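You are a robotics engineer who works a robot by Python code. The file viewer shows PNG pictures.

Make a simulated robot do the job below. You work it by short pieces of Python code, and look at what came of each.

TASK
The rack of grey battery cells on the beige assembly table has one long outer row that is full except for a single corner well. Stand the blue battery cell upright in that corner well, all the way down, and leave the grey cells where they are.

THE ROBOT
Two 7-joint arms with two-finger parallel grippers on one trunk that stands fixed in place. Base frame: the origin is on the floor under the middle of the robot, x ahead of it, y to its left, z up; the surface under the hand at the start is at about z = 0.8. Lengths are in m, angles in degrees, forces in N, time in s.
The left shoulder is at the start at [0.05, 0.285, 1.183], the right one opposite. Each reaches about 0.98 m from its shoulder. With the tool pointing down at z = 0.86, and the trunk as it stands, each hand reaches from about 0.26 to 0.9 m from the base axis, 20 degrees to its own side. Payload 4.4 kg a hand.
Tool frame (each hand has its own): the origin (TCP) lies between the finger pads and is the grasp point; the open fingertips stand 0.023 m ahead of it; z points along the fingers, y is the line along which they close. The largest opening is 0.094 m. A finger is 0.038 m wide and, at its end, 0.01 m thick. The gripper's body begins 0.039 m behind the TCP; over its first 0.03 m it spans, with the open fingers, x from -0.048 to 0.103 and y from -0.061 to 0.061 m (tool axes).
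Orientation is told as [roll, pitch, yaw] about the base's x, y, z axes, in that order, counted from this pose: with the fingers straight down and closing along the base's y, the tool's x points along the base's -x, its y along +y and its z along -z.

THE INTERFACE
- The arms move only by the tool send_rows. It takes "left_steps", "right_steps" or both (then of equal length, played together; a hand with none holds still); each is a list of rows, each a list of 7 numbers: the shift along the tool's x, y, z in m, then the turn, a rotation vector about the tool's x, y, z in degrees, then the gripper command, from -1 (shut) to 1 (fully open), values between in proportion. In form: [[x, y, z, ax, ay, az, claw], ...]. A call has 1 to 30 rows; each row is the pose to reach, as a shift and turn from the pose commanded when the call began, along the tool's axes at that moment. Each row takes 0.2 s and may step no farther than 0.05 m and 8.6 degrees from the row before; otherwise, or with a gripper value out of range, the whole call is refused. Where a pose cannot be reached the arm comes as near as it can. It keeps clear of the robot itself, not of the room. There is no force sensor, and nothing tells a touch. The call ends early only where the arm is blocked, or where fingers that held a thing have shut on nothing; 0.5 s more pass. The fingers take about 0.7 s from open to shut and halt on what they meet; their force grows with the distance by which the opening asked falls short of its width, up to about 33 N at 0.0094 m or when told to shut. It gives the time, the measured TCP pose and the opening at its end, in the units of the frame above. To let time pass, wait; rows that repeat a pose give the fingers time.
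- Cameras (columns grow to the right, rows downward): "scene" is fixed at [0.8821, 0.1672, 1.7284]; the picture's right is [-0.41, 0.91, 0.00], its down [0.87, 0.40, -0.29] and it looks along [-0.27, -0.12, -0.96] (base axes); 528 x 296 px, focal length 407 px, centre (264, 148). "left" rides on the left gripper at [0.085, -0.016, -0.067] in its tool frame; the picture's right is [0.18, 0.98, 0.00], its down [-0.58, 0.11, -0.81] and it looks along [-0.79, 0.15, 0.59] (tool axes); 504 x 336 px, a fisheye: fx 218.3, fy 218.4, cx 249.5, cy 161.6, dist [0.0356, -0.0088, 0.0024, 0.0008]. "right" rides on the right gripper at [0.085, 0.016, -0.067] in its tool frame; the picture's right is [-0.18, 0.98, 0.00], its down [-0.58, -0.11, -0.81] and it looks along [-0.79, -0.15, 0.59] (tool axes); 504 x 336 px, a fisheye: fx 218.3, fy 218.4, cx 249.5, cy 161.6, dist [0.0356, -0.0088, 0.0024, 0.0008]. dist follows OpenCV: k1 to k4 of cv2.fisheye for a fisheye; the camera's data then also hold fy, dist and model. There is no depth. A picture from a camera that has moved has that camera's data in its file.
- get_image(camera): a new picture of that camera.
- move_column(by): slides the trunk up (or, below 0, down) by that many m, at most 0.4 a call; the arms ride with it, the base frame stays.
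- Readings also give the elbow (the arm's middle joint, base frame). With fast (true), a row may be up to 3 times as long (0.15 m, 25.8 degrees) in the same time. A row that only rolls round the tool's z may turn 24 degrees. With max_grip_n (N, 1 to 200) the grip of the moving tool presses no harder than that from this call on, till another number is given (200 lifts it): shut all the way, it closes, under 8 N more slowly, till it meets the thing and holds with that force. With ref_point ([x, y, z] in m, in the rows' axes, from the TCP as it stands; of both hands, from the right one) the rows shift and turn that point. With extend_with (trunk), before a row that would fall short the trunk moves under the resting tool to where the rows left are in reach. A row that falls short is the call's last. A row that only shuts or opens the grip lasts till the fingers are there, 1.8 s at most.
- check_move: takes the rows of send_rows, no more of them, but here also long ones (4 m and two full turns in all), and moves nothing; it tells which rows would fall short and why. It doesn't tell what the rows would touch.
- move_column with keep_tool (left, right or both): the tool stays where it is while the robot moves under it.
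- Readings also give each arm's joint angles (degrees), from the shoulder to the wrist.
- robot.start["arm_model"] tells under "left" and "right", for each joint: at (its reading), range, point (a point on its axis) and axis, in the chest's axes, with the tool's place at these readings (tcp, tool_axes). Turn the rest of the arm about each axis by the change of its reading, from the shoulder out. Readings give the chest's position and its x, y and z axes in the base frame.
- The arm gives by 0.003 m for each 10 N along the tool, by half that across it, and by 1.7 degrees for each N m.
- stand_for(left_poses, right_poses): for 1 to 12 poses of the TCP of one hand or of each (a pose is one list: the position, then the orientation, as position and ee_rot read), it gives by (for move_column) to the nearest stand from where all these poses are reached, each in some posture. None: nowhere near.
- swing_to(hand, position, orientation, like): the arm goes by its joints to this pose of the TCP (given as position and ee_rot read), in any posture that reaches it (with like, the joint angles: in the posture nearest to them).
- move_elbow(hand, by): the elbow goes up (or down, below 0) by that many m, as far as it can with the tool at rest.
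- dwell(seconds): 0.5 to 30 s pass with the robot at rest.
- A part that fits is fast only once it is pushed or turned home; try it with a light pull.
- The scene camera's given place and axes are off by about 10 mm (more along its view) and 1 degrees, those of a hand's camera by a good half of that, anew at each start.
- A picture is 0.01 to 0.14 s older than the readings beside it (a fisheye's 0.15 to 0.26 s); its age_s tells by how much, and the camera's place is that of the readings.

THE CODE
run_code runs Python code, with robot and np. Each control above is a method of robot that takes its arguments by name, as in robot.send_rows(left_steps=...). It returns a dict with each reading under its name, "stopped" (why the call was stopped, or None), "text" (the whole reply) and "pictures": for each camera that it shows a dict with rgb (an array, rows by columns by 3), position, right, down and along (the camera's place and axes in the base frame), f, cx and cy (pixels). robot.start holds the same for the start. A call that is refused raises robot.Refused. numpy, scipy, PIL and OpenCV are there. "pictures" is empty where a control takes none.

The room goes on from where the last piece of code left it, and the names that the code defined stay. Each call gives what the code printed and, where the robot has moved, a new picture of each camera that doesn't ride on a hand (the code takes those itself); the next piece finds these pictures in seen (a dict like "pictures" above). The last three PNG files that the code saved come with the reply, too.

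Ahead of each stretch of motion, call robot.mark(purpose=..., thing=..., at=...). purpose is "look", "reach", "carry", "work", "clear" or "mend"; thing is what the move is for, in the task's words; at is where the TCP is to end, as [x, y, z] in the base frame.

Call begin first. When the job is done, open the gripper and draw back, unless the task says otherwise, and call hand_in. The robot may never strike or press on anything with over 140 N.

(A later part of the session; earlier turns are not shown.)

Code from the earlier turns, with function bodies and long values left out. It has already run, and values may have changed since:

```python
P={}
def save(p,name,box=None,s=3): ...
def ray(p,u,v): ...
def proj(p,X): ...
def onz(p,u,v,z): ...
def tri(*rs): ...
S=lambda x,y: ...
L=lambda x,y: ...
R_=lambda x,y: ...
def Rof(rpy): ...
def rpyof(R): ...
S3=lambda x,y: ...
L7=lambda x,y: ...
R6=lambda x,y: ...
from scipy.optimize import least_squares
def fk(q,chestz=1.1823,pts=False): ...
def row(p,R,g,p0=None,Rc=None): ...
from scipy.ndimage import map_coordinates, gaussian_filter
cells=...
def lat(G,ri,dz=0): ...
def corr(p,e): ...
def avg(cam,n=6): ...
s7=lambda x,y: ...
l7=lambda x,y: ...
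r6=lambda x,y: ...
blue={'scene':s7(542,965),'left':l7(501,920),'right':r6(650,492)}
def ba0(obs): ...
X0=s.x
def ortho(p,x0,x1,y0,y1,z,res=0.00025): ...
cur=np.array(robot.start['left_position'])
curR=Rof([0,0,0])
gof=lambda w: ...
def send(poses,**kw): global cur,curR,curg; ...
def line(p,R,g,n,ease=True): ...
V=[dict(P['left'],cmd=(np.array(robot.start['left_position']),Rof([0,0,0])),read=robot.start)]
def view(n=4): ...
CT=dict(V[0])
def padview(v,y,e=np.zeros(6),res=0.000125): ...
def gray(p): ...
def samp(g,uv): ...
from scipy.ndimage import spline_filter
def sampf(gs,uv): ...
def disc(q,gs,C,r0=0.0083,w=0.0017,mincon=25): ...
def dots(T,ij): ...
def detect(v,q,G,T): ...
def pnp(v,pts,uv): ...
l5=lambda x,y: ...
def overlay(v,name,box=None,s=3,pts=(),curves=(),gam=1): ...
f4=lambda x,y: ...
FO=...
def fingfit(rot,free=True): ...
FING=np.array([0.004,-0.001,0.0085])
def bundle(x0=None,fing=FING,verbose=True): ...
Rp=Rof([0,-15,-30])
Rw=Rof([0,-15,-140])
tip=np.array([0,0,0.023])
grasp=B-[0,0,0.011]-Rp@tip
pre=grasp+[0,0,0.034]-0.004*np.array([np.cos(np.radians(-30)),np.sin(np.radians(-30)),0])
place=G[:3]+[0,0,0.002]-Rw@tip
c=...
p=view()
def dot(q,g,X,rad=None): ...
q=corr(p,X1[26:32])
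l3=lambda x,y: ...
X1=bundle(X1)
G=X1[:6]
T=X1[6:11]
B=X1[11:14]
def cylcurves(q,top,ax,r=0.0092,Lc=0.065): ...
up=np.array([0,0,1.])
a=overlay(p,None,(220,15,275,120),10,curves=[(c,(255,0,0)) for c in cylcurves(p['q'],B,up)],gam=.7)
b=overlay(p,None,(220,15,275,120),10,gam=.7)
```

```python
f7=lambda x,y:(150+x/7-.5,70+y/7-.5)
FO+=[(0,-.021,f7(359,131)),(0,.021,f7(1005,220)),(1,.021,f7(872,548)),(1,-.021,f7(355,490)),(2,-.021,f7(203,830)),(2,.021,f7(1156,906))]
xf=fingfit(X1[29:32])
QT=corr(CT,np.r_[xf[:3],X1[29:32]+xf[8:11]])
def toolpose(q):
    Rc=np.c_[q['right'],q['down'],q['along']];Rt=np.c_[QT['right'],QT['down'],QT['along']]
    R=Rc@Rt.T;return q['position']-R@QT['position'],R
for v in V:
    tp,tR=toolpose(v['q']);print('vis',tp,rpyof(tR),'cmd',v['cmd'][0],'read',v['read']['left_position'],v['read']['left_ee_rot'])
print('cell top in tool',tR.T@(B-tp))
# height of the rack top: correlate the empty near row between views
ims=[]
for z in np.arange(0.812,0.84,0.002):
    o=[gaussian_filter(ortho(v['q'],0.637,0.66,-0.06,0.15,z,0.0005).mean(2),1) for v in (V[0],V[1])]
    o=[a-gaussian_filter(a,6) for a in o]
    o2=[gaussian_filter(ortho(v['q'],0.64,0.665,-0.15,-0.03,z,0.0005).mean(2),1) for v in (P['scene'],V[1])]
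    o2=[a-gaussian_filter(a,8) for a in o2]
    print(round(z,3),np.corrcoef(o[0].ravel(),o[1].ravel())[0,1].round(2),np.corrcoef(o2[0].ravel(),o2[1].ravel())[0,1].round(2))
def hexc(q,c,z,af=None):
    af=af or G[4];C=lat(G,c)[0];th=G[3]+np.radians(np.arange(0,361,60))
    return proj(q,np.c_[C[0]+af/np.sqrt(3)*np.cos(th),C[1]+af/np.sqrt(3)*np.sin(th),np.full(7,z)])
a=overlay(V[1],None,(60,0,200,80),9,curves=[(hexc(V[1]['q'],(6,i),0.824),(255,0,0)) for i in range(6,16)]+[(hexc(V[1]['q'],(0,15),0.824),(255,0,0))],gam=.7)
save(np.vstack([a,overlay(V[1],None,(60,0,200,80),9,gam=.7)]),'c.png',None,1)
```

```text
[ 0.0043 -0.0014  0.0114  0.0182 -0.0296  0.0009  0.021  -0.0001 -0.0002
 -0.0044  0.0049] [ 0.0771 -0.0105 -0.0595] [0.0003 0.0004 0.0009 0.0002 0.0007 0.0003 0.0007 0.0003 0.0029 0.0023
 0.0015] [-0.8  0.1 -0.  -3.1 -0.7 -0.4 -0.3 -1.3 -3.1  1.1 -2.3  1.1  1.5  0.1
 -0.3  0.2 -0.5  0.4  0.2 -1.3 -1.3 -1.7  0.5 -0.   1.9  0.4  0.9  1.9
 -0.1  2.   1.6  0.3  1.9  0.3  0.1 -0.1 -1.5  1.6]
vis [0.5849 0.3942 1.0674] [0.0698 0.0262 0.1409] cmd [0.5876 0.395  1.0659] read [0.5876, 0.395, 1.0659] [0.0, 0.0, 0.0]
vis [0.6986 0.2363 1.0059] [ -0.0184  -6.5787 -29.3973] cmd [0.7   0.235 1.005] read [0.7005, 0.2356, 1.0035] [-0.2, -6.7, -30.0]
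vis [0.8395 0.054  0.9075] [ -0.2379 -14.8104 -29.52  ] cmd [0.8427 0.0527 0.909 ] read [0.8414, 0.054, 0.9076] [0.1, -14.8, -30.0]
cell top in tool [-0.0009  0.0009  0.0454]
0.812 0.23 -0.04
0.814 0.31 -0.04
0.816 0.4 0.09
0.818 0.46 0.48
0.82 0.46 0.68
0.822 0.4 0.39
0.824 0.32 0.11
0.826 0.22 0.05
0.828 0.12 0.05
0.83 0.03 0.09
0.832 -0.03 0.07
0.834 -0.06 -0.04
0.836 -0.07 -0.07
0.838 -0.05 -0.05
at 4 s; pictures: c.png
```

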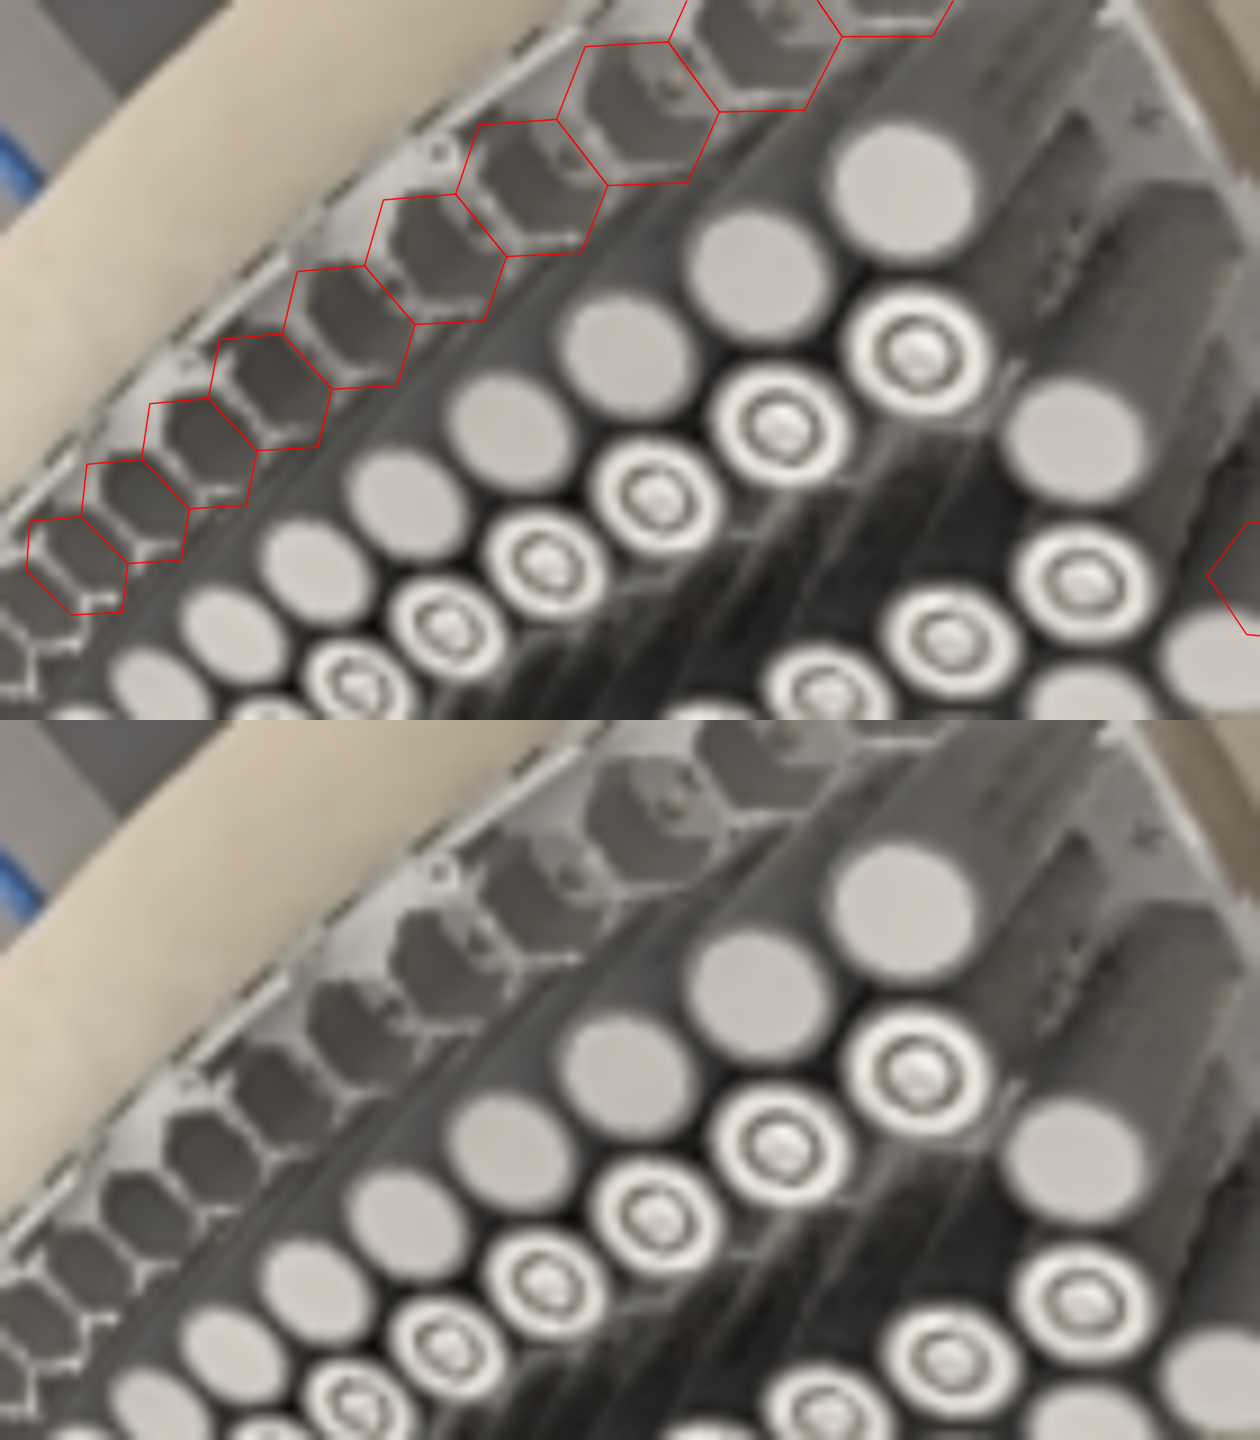

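```python
def fingfit2(rot,al):
    def res(x):
        q=corr(CT,np.r_[x[:3],rot+x[8:11]]);o=[]
        for k,y,uv in FO:
            X=[[x[3],0,0.023],[-x[3],0,0.023],[x[6],0,x[4]]][k];X[1]=y+np.sign(y)*[x[5],x[11],x[7]][k]
            o+=list((proj(q,X)[0]-uv)/0.7)
        return np.r_[o,x[8:11]/0.002,(x[2]-al[0])/al[1]]
    s=least_squares(res,[0,0,0,0.019,-0.03,0,0.019,0,0,0,0,0],x_scale=0.01,loss='soft_l1');x=s.x
    q=corr(CT,np.r_[x[:3],rot+x[8:11]]);print(x,q['position'],np.sqrt(np.mean(s.fun**2)));return q,x
fingfit2(X1[29:32],(0.009,0.01))
QT,xf=fingfit2(X1[29:32],(0.009,0.0005))
tp,tR=toolpose(V[-1]['q']);print(tp,rpyof(tR))
top=B+[0,0,0.0007]
d=(top-[0,0,0.009])-(tp+tR@tip);print('shift',d)
grasp=cur+d
robot.mark(purpose='reach',thing='blue battery cell',at=grasp.tolist())
r=send(line(grasp,Rp,gof(0.032),4))
p=view();q=corr(p,X1[26:32]);detect(p,q,G,T);p['co']=[]
FING=xf[:3].copy();X1=bundle(X1,FING);G=X1[:6];T=X1[6:11];B=X1[11:14];top=B+[0,0,0.0007]
tp,tR=toolpose(p['q']);print('tip centre rel. cell top',tp+tR@tip-top,'cell in tool',tR.T@(top-tp),rpyof(tR))
overlay(p,'l.png',pts=[b for a,b in p['do']],curves=[(c,(255,0,0)) for c in cylcurves(p['q'],top,up)])
```

```text
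[ 0.004  -0.0013  0.0117  0.018  -0.0296  0.0009  0.0209 -0.0001 -0.0001
 -0.0015  0.0028  0.0008] [ 0.0767 -0.0108 -0.0593] 1.1689672521519014
[ 0.0041 -0.0009  0.0094  0.0184 -0.0309  0.0016  0.0218  0.0003 -0.0002
 -0.0016  0.0025  0.0015] [ 0.0784 -0.011  -0.061 ] 1.2223140982517808
[0.841  0.0533 0.9063] [ -0.1656 -14.8118 -29.7396]
shift [ 0.0046 -0.0019 -0.0286]
cmd [0.8472 0.0508 0.8805] [  0. -15. -30.] | read [0.846, 0.0507, 0.8785] [-0.1, -14.9, -30.0] 0.0307 [73.0, -2.2, -66.1, 29.5, 61.0, -71.8, -1.1] [0.0008, 0.0003, 1.1823] stopped None
cam in read tool [ 0.0844 -0.0151 -0.0672] in cmd tool [ 0.0858 -0.0156 -0.0658] [-0.7921  0.1479  0.5921] [0.185  0.9828 0.0022] 2.7737471117399624
cells 0 dots 19 r None
rms 0.061 0.089 [0.2693 0.0562]
rms 0.062 0.108 [-0.0984 -0.0242]
rms 0.074 0.093 [ 0.0362 -0.1015]
rms 0.117 0.155 
rms 0.0 0.093 [-0.0307  0.0586]
rms 0.0 0.075 
G [0.7509 0.1561 0.8688 0.0133] [19.7817 17.1115] sd [0.0015 0.0011 0.0012 0.0031]
T [0.8508 0.099  0.7996 0.0039] 50.0244662715695 B [0.8505 0.0492 0.8638]
left e [ 0.0038 -0.0009  0.0093  0.0007 -0.0004  0.0052] [0.0008 0.0007 0.0013 0.0017 0.0032 0.0028]
[[-0.0001 -0.      0.0005 -0.0002 -0.0016  0.0027]
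 [-0.0001 -0.0004 -0.0009  0.0003  0.0075 -0.0012]
 [ 0.0005 -0.     -0.0007  0.0004 -0.0006 -0.0053]
 [-0.0009  0.0004  0.002  -0.0004 -0.0009  0.0037]]
tip centre rel. cell top [ 0.0029 -0.0021 -0.0084] cell in tool [0.0013 0.0004 0.0139] [  0.0311 -15.0044 -30.0201]
at 6 s; pictures: scene, l.png
```

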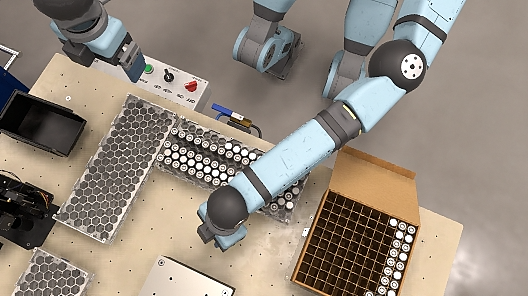

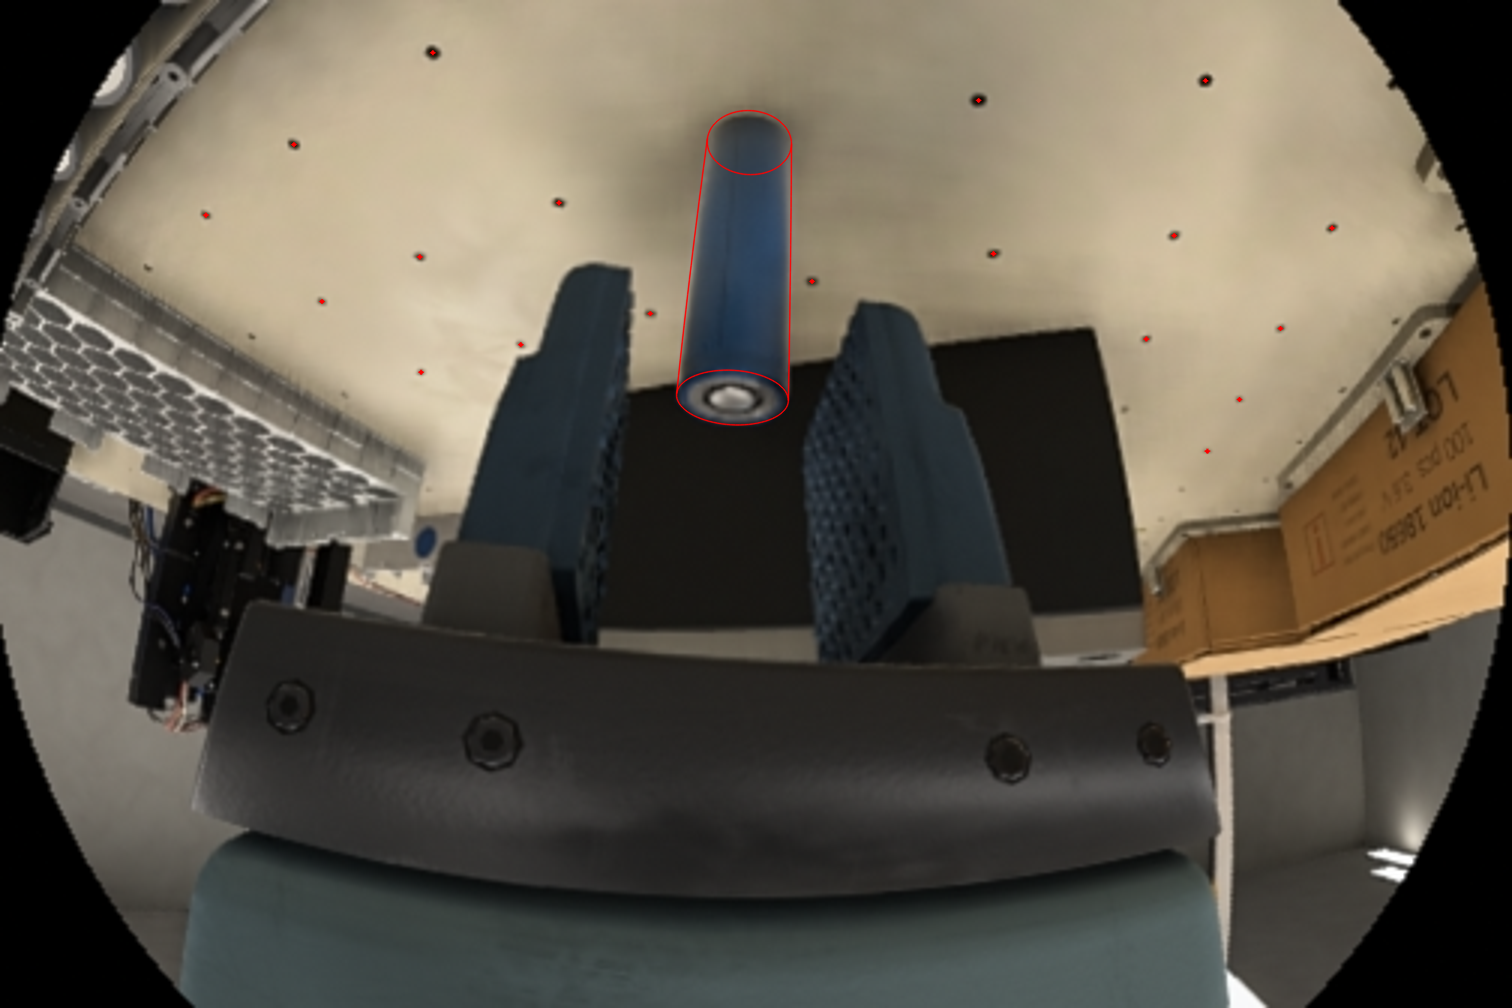

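```python
r=send([(cur,curR,-1)],max_grip_n=15)
p=view();q=corr(p,X1[26:32]);detect(p,q,G,T);p['co']=[]
X1=bundle(X1,FING,False);G=X1[:6];T=X1[6:11];B=X1[11:14];top=B+[0,0,0.0007]
tp,tR=toolpose(p['q']);print(tp,'tip centre rel. cell top',tp+tR@tip-top,'cell in tool',tR.T@(top-tp),rpyof(tR))
box=(205,25,285,155)
a=overlay(p,None,box,7,curves=[(c,(255,0,0)) for c in cylcurves(p['q'],top,up)],gam=.6)
save(np.hstack([a,overlay(p,None,box,7,gam=.6),overlay(V[-2],None,box,7,gam=.6)]),'c.png',None,1)
```

```text
cmd [0.8472 0.0508 0.8805] [  0. -15. -30.] | read [0.846, 0.0508, 0.8784] [-0.1, -14.9, -29.9] 0.0173 [73.0, -2.2, -66.1, 29.5, 61.0, -71.8, -1.1] [0.0008, 0.0003, 1.1823] stopped None
cam in read tool [ 0.0844 -0.0149 -0.0673] in cmd tool [ 0.0858 -0.0156 -0.0658] [-0.792   0.148   0.5924] [0.1853 0.9827 0.0023] 3.0014546932350847
cells 0 dots 17 r None
[0.8473 0.0506 0.8785] tip centre rel. cell top [ 0.0033 -0.0025 -0.0089] cell in tool [0.0016 0.0005 0.0133] [  0.0102 -15.0283 -30.063 ]
at 7 s; pictures: scene, c.png
```

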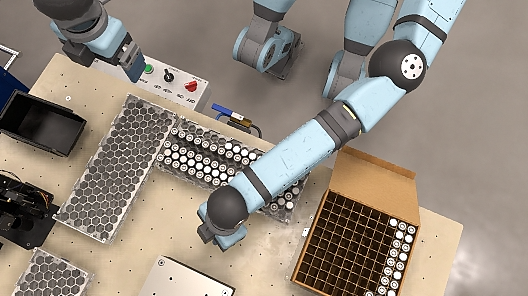

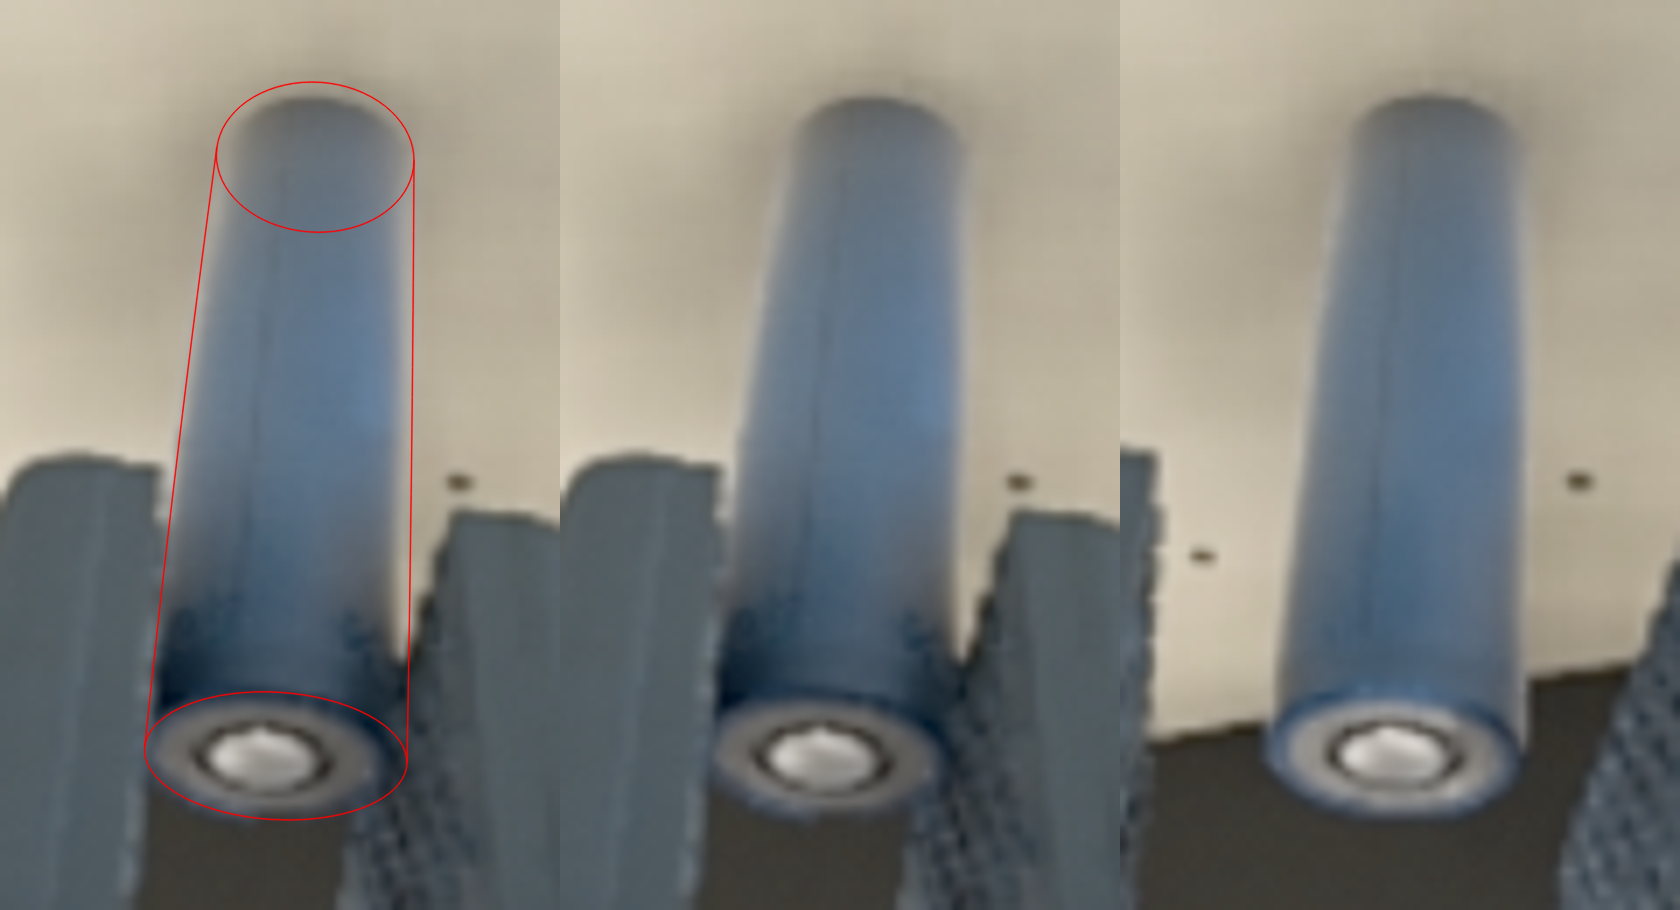

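```python
print('spacing',T[4],G[4])
print('post',tri(ray(V[1]['q'],*l5(595,375)),ray(P['scene']['q'],*s7(1030,880)),ray(V[0]['q'],*l7(790,668))))
Vheld=V.pop();Vref=V[-1]
X1=bundle(X1[:32+6*len(V)],FING,False);G=X1[:6];T=X1[6:11];B=X1[11:14];top=B+[0,0,0.0007];print('spacing',T[4],G[4])
botT=curR.T@(top-[0,0,0.065]-cur);print('cell bottom in commanded tool',botT)
b0=cur+curR@botT
b3=np.array([G[0]+0.009*np.cos(np.radians(30)),G[1]+0.009*np.sin(np.radians(30)),0.842])
ctrl=np.array([b0,b0+[0,0,0.075],[0.80,0.12,0.875],b3+[0.022,0.004,0.02],b3])
from math import comb
N=22;poses=[]
for k in range(1,N+1):
    t=k/N;s=0.4*t+0.6*(3*t*t-2*t**3)
    b=sum(comb(4,j)*s**j*(1-s)**(4-j)*ctrl[j] for j in range(5))
    u=np.clip((k-2)/(N-4),0,1);u=0.4*u+0.6*(3*u*u-2*u**3)
    R=Rof([0,-15,-30-110*u]);poses.append((b-R@botT,R,-1))
    dmin=np.linalg.norm(lat(G,cells)[:,:2]-b[:2],axis=1).min()
    print(k,b,round(-30-110*u),round(dmin-0.0184,4),poses[-1][0]+R@[0.103,0,-0.039])
print(robot.check_move(left_steps=[row(*a) for a in poses])['text'])
```

```text
spacing 0.04984381619246594 0.019709866004317164
post (array([0.7624, 0.1753, 0.8396]), [0.0005, 0.0014, 0.0016])
spacing 0.05002446625237913 0.019781685208346316
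cell bottom in commanded tool [0.0175 0.0002 0.0791]
1 [0.8503 0.0494 0.8059] -30 0.08 [0.7522 0.1058 0.8978]
2 [0.8497 0.0502 0.8135] -30 0.0794 [0.7516 0.1066 0.9055]
3 [0.8485 0.052  0.8219] -33 0.078 [0.7535 0.1135 0.9139]
4 [0.8463 0.0551 0.8305] -37 0.0758 [0.756  0.1233 0.9225]
5 [0.8432 0.0596 0.8387] -42 0.0727 [0.7593 0.1355 0.9307]
6 [0.8391 0.0656 0.8462] -48 0.0689 [0.7634 0.1497 0.9381]
7 [0.8341 0.073  0.8525] -55 0.0639 [0.7685 0.1653 0.9445]
8 [0.8283 0.0817 0.8576] -62 0.0581 [0.7746 0.1813 0.9496]
9 [0.8219 0.0913 0.8614] -69 0.0521 [0.7817 0.1971 0.9533]
10 [0.8152 0.1014 0.8637] -77 0.0453 [0.7897 0.2116 0.9557]
11 [0.8084 0.1116 0.8649] -85 0.0388 [0.7983 0.2243 0.9568]
12 [0.8016 0.1214 0.8648] -93 0.032 [0.8072 0.2345 0.9568]
13 [0.7951 0.1306 0.8638] -101 0.0259 [0.8159 0.2419 0.9558]
14 [0.789  0.1388 0.8621] -108 0.0196 [0.8242 0.2464 0.954 ]
15 [0.7834 0.1457 0.8598] -115 0.0152 [0.8316 0.2481 0.9517]
16 [0.7783 0.1513 0.8571] -122 0.0126 [0.8379 0.2475 0.949 ]
17 [0.7737 0.1554 0.8542] -128 0.0112 [0.8429 0.245  0.9462]
18 [0.7697 0.1582 0.8513] -133 0.0103 [0.8465 0.2414 0.9432]
19 [0.7661 0.1599 0.8485] -137 0.0095 [0.8487 0.2373 0.9404]
20 [0.7631 0.1607 0.8459] -140 0.0087 [0.8496 0.2336 0.9379]
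21 [0.7606 0.1608 0.8437] -140 0.0078 [0.8472 0.2337 0.9357]
22 [0.7587 0.1606 0.842 ] -140 0.007 [0.8452 0.2335 0.934 ]
every row is in reach
at 7 s; pictures: scene
```

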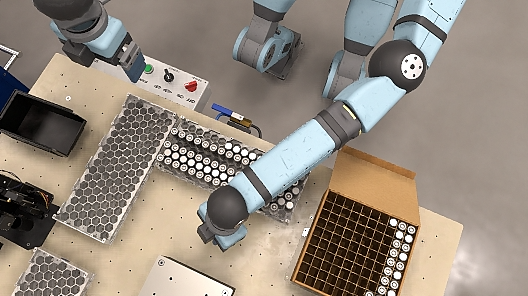

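```python
print('ring a',tri(ray(V[2]['q'],*l3(266,22)),ray(P['scene']['q'],*s7(835,818))),tri(ray(V[2]['q'],*l3(266,22)),ray(V[3]['q'],*l3(172,75))))
print('ring b',tri(ray(V[2]['q'],*l3(154,143)),ray(V[3]['q'],*l3(79,204))),tri(ray(V[2]['q'],*l3(154,143)),ray(P['scene']['q'],*s7(640,716))))
a=overlay(V[1],None,(170,30,240,95),10,gam=.6,curves=[(hexc(V[1]['q'],(0,15),0.82),(255,0,0))])
b=overlay(P['scene'],None,(262,197,297,229),20,gam=.8,curves=[(hexc(P['scene']['q'],(0,15),0.82),(255,0,0))])
save(np.hstack([a[:640],b]),'c.png',None,1)
save(np.hstack([overlay(V[2],None,(10,0,120,110),7,gam=.7),overlay(V[3],None,(0,0,100,110),7,gam=.7)]),'l.png',None,1)
```

```text
ring a (array([0.7704, 0.1144, 0.9642]), [0.0163, 0.0163]) (array([ 0.7653, -0.019 ,  0.8339]), [0.0002, 0.0002])
ring b (array([ 0.7666, -0.0778,  0.8327]), [0.0004, 0.0004]) (array([0.7676, 0.0486, 0.9151]), [0.0088, 0.0088])
at 7 s; pictures: c.png, l.png
```

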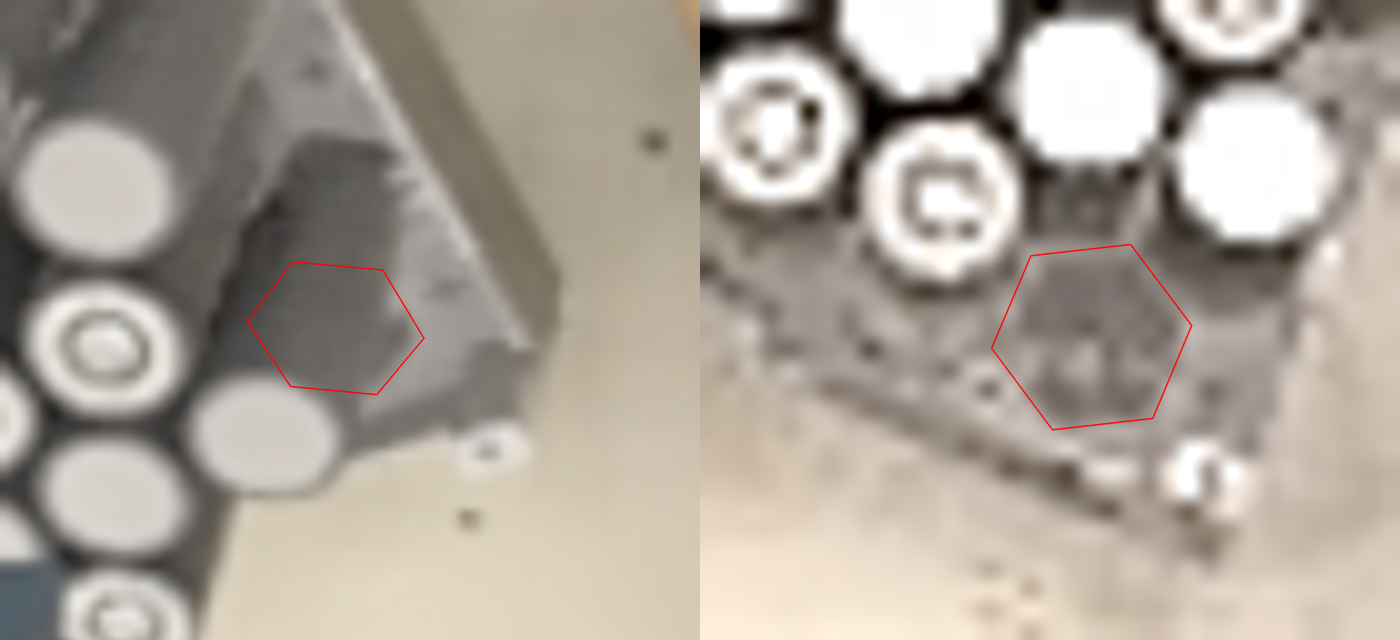

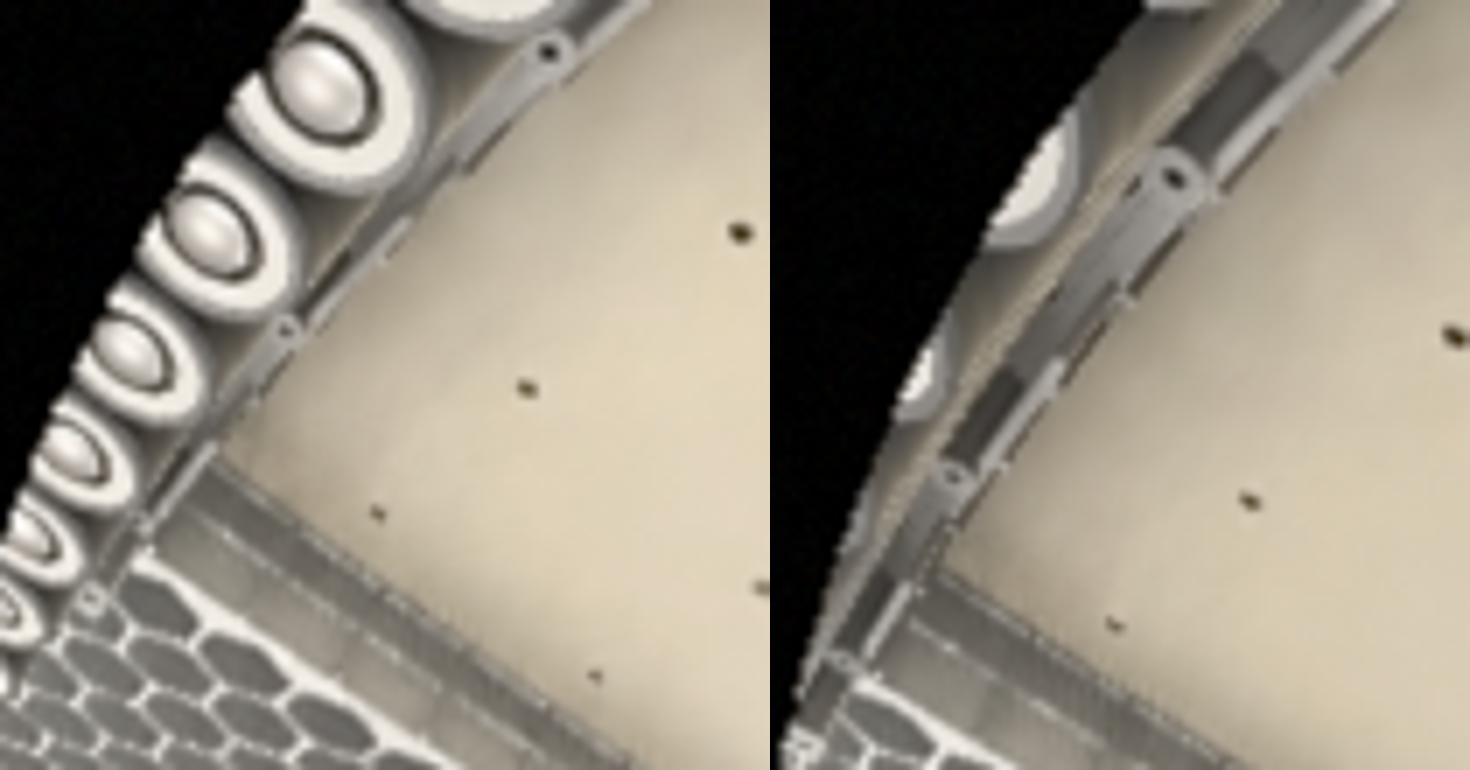

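```python
b3=np.array([G[0]+0.008*np.cos(np.radians(30)),G[1]+0.008*np.sin(np.radians(30)),0.843])
ctrl=np.array([b0,b0+[0,0,0.075],[0.80,0.12,0.875],b3+[0.022,0.004,0.02],b3])
N=20;poses=[]
for k in range(1,N+1):
    t=k/N;s=0.4*t+0.6*(3*t*t-2*t**3)
    b=sum(comb(4,j)*s**j*(1-s)**(4-j)*ctrl[j] for j in range(5))
    u=np.clip((k-1)/(N-2),0,1);u=0.4*u+0.6*(3*u*u-2*u**3)
    R=Rof([0,-15,-30-110*u]);poses.append((b-R@botT,R,-1))
robot.mark(purpose='carry',thing='blue battery cell',at=(np.array([G[0],G[1],0.815])-Rw@botT).tolist())
r=send(poses)
import time;time.sleep(0.4)
p=view(6);q=corr(p,X1[26:32])
overlay(p,'l.png',pts=list(proj(q,lat(G,cells))),curves=[(hexc(q,(0,15),0.82),(255,0,0))],gam=.7)
```

```text
cmd [0.7604 0.1626 0.9239] [   0.  -15. -140.] | read [0.7607, 0.1624, 0.9238] [0.0, -15.0, -140.0] 0.0173 [73.0, 16.3, -68.5, 51.8, 81.4, -96.9, -107.0] [0.0009, 0.0003, 1.1828] stopped None
cam in read tool [ 0.0853 -0.0169 -0.0663] in cmd tool [ 0.0855 -0.0166 -0.0662] [-0.7933  0.1481  0.5904] [0.1837 0.983  0.0005] 5.096212439409892
at 11 s; pictures: scene, l.png
```

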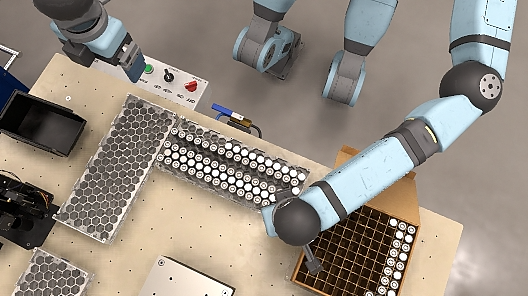

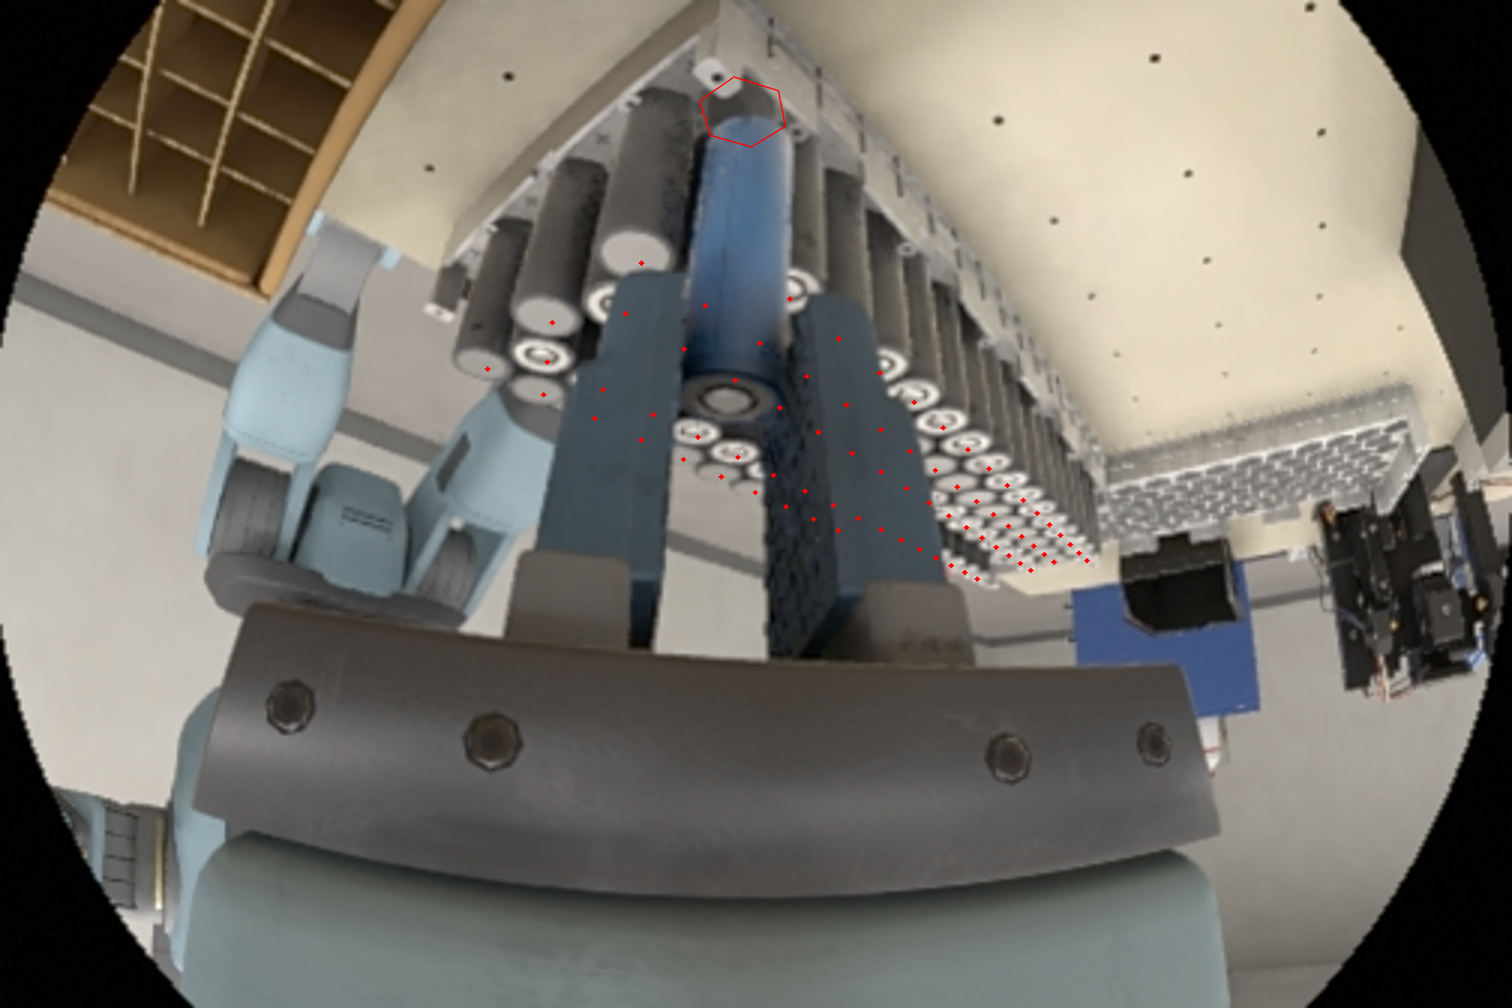

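```python
V.pop();p=view(6)
q0=corr(p,X1[26:32])
q=pnp(q0,lat(G,[(1,15),(3,15),(4,15),(5,15),(0,11),(0,10),(0,9)]),np.array([l3(635,250),l3(547,315),l3(542,354),l3(480,363),l3(914,395),l3(943,419),l3(967,440)]))
detect(p,q,G,T);print([a for a,b in p['co']])
def pnpv(v,q0,verbose=True):
    pts=np.vstack([lat(G,[a for a,b in v['co']])]+([dots(T,[a for a,b in v['do']])] if v['do'] else []));uv=np.array([b for a,b in v['co']+v['do']])
    s=least_squares(lambda e:(proj(corr(q0,e),pts)-uv).ravel()/0.2,np.zeros(6),x_scale=0.01,loss='soft_l1')
    if verbose: print('pnp',s.x,'res',(s.fun*.2).round(2))
    return corr(q0,s.x)
q=pnpv(p,q0);detect(p,q,G,T);print([a for a,b in p['co']]);q=pnpv(p,q0)
X1=bundle(X1,FING);G=X1[:6];T=X1[6:11];B=X1[11:14];top=B+[0,0,0.0007]
for v in V:
    tp,tR=toolpose(v['q']);print('vis-cmd',(tp-v['cmd'][0])*1e3,rpyof(tR),'read-cmd',(v['read']['left_position']-v['cmd'][0])*1e3,v['read']['left_ee_rot'])
tp,tR=toolpose(Vref['q']);topT=tR.T@(top-tp);axT=tR.T@up
tp,tR=toolpose(p['q']);ct=tp+tR@topT;ca=tR@axT;print('top',ct-G[:3],'bottom',ct-0.065*ca-G[:3])
def circ(q,C,r):
    th=np.linspace(0,2*np.pi,73);return proj(q,C+r*np.c_[np.cos(th),np.sin(th),0*th])
box=(190,10,295,155)
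a=overlay(p,None,box,7,curves=[(c,(255,0,0)) for c in cylcurves(p['q'],ct,ca)]+[(hexc(p['q'],(0,15),0.82),(0,255,0))]+[(circ(p['q'],lat(G,c)[0],0.0078),(255,255,0)) for c in [(1,15),(0,14),(2,15)]],gam=.7)
save(np.hstack([a,overlay(p,None,box,7,gam=.7)]),'c.png',None,1)
```

```text
cam in read tool [ 0.0853 -0.0169 -0.0663] in cmd tool [ 0.0855 -0.0166 -0.0662] [-0.7933  0.1481  0.5904] [0.1837 0.983  0.0005] 2.145248876688172
pnp [-0.0001  0.0017  0.0027 -0.0014  0.0038  0.008 ] 0.6243561388323826
cells 2 dots 17 r 0.007878354288956557
[(0, 10), (4, 15)]
pnp [ 0.0013  0.0011  0.0016  0.0003 -0.001   0.0033] res [-0.16  0.51 -0.11  0.48  0.09 -0.07  0.11 -0.15  0.12 -0.12  0.17 -0.18
  0.06  0.03  0.09 -0.08  0.02 -0.03 -0.05  0.22 -0.    0.02  0.21 -0.15
 -0.01  0.06 -0.1  -0.04  0.01 -0.01 -0.15  0.04 -0.06  0.14 -0.08 -0.09
 -0.09 -0.05]
cells 2 dots 17 r 0.007839164628913434
[(0, 10), (4, 15)]
pnp [ 0.0013  0.0011  0.0016  0.0003 -0.001   0.0033] res [-0.15  0.5  -0.11  0.49  0.1  -0.07  0.11 -0.15  0.12 -0.12  0.17 -0.18
  0.06  0.03  0.08 -0.08  0.02 -0.03 -0.05  0.22 -0.    0.02  0.21 -0.15
 -0.01  0.06 -0.1  -0.04  0.01 -0.01 -0.15  0.04 -0.06  0.15 -0.08 -0.09
 -0.09 -0.05]
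rms 0.061 0.09 [0.263  0.0293]
rms 0.065 0.11 [-0.1011  0.0233]
rms 0.076 0.102 [ 0.0431 -0.052 ]
rms 0.117 0.154 
rms 0.0 0.093 [-0.0325  0.0362]
rms 0.0 0.075 
rms 0.09 0.095 
G [0.7516 0.1569 0.8682 0.0143] [19.8088 17.1402] sd [0.0007 0.0006 0.001  0.003 ]
T [0.8515 0.0999 0.7994 0.005 ] 50.07865415117943 B [0.8514 0.05   0.8635]
left e [ 0.0045 -0.0009  0.0097  0.0003  0.0001  0.0058] [0.0005 0.0007 0.0008 0.0015 0.003  0.0024]
[[ 0.0001 -0.0003  0.0006 -0.0004 -0.0018  0.0013]
 [ 0.     -0.0008 -0.0011 -0.0001  0.0079 -0.002 ]
 [ 0.0007  0.0001 -0.0008  0.0007 -0.0002 -0.0062]
 [-0.0006  0.0004  0.0019 -0.     -0.0004  0.0027]
 [ 0.0004  0.0004  0.0001 -0.0001 -0.0007  0.0023]]
vis-cmd [-0.5982  0.3357 -0.9062] [ 0.0802 -0.0145 -0.0476] read-cmd [0. 0. 0.] [0.0, 0.0, 0.0]
vis-cmd [ 0.7568  1.6978 -1.1168] [  0.0679  -6.6009 -29.5786] read-cmd [ 0.5  0.6 -1.5] [-0.2, -6.7, -30.0]
vis-cmd [-0.9337  2.1287 -2.9659] [ -0.1584 -14.8004 -29.6917] read-cmd [-1.2551  1.312  -1.431 ] [0.1, -14.8, -30.0]
vis-cmd [ 1.6688  0.0913 -2.22  ] [  0.0321 -15.0088 -29.9603] read-cmd [-1.2354 -0.1061 -1.968 ] [-0.1, -14.9, -30.0]
vis-cmd [ 0.5564 -0.4826 -0.8692] [   0.1433  -15.1156 -140.0378] read-cmd [ 0.2693 -0.1722 -0.1388] [0.0, -15.0, -140.0]
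top [0.0077 0.0032 0.0408] bottom [ 0.0077  0.003  -0.0242]
at 11 s; pictures: c.png
```

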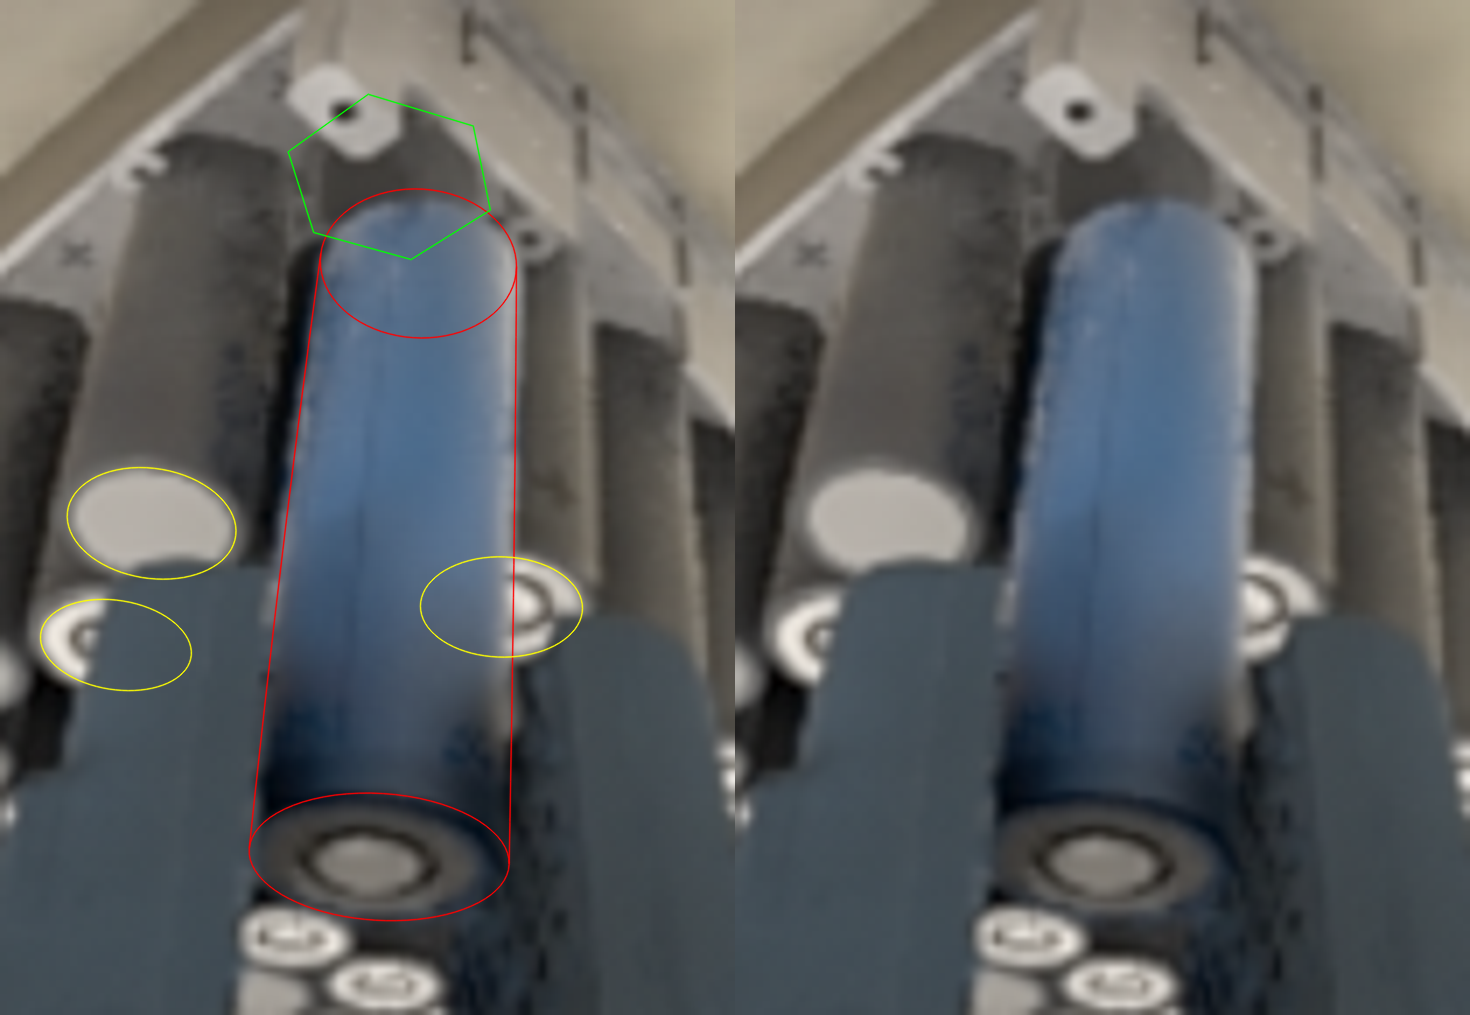

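```python
def edges(q,gs,C,r0=0.0078,w=0.001,mincon=25,n=48,ax=None):
    th=np.linspace(0,2*np.pi,n,endpoint=False);D=np.c_[np.cos(th),np.sin(th),0*th]
    u0=proj(q,C+r0*D);t=np.roll(u0,-1,0)-np.roll(u0,1,0);nr=np.c_[t[:,1],-t[:,0]];nr/=np.linalg.norm(nr,axis=1)[:,None]
    nr*=np.sign(((u0-proj(q,C))*nr).sum(1))[:,None]
    ss=np.linspace(-2,2,41);uv=(u0[:,None]+ss[None,:,None]*nr[:,None]).reshape(-1,2)
    I=sampf(gs,uv).reshape(n,-1);k=(-np.gradient(I,axis=1)).argmax(1)
    con=np.array([I[j,:k[j]+1].max()-I[j,k[j]:].min() for j in range(n)])
    ok=(k>0)&(k<40)&(con>mincon)
    return (u0+ss[k][:,None]*nr)[ok]
def circfit(q,uv,z,r=None):
    pts=np.array([onz(q,*u,z)[:2] for u in uv]);c=pts.mean(0)
    s=least_squares(lambda x:np.r_[(np.linalg.norm(pts-x[:2],axis=1)-x[2])*1e3,0 if r is None else (x[2]-r)*1e5],[*c,0.0078],loss='soft_l1',f_scale=0.15,x_scale=1e-3)
    return s.x,np.sqrt(np.mean(s.fun**2)),len(uv)
red=lambda v:spline_filter(v['rgb'][...,0].astype(float))
for z in [0.8625,0.8635,0.8645]:
    for nm,v in [('scene',P['scene']),('V2',V[2]),('V3',V[3])]:
        e=edges(v['q'],red(v),B+[0,0,0.0003],mincon=15);x,rm,n=circfit(v['q'],e,z);print(z,nm,x*1e3,round(rm,3),n)
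print('lattice cells')
for nm,v in [('V1',V[1]),('V4',V[4]),('scene',P['scene'])]:
    for c in [(1,15),(1,14),(0,14),(2,15),(3,15),(4,15),(5,15),(0,11),(0,10)]:
        if nm=='V4' and c in [(1,14),(2,15),(0,14)]: continue
        C=lat(G,c)[0];e=edges(v['q'],red(v),C)
        if len(e)>10: x,rm,n=circfit(v['q'],e,G[2]);print(nm,c,((x-[C[0],C[1],0])*1e3).round(2),round(rm,3),n)
box=(230,28,270,58)
save(np.hstack([overlay(v,None,box,14,gam=.7) for v in (V[3],Vheld,V[4])]),'c.png',None,1)
box=(222,118,266,146)
save(np.hstack([overlay(v,None,box,12,gam=.7) for v in (V[3],Vheld,V[4])]),'d.png',None,1)
```

```text
0.8625 scene [851.859   49.914    7.5125] 0.247 41
0.8625 V2 [853.4514  49.1513   7.6001] 0.206 48
0.8625 V3 [854.4385  48.7089   7.7654] 0.32 48
0.8635 scene [851.9033  50.0543   7.5039] 0.247 41
0.8635 V2 [852.2836  49.6539   7.5082] 0.204 48
0.8635 V3 [852.7792  49.4131   7.623 ] 0.314 48
0.8645 scene [851.9476  50.1947   7.4954] 0.247 41
0.8645 V2 [851.1157  50.1566   7.4162] 0.201 48
0.8645 V3 [851.12    50.1174   7.4806] 0.308 48
lattice cells
V1 (1, 15) [-0.15 -0.15  7.48] 0.218 48
V1 (1, 14) [ 0.29 -0.1   7.76] 0.215 48
V1 (0, 14) [-0.37  0.36  7.69] 0.252 44
V1 (2, 15) [ 0.04 -0.11  7.86] 0.228 48
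V1 (3, 15) [ 0.31 -0.17  7.51] 0.307 48
V1 (4, 15) [-0.07  0.12  7.64] 0.171 48
V1 (5, 15) [ 0.11 -0.08  7.4 ] 0.153 48
V1 (0, 11) [0.61 0.56 8.87] 0.246 24
V1 (0, 10) [-0.06  0.04  8.16] 0.821 47
V4 (1, 15) [-0.01 -0.11  7.31] 0.238 41
V4 (3, 15) [-0.29 -0.58  7.91] 0.486 48
V4 (4, 15) [0.01 0.07 7.84] 0.315 48
V4 (5, 15) [0.05 0.06 7.25] 0.309 41
V4 (0, 11) [0.04 0.11 8.07] 0.502 38
V4 (0, 10) [0.18 0.21 7.83] 0.256 48
scene (1, 15) [ 0.07 -0.19  8.39] 0.307 48
scene (1, 14) [-0.    0.02  8.41] 0.259 48
scene (0, 14) [-0.16 -0.08  8.36] 0.215 48
scene (2, 15) [0.12 0.08 8.34] 0.225 45
scene (3, 15) [-0.02 -0.25  8.28] 0.383 48
scene (4, 15) [-0.13  0.03  8.5 ] 0.216 43
scene (5, 15) [ 0.25 -0.05  8.05] 0.418 48
scene (0, 11) [-0.17  0.02  8.42] 0.18 48
scene (0, 10) [-0.01  0.04  8.25] 0.202 48
at 11 s; pictures: c.png, d.png
```

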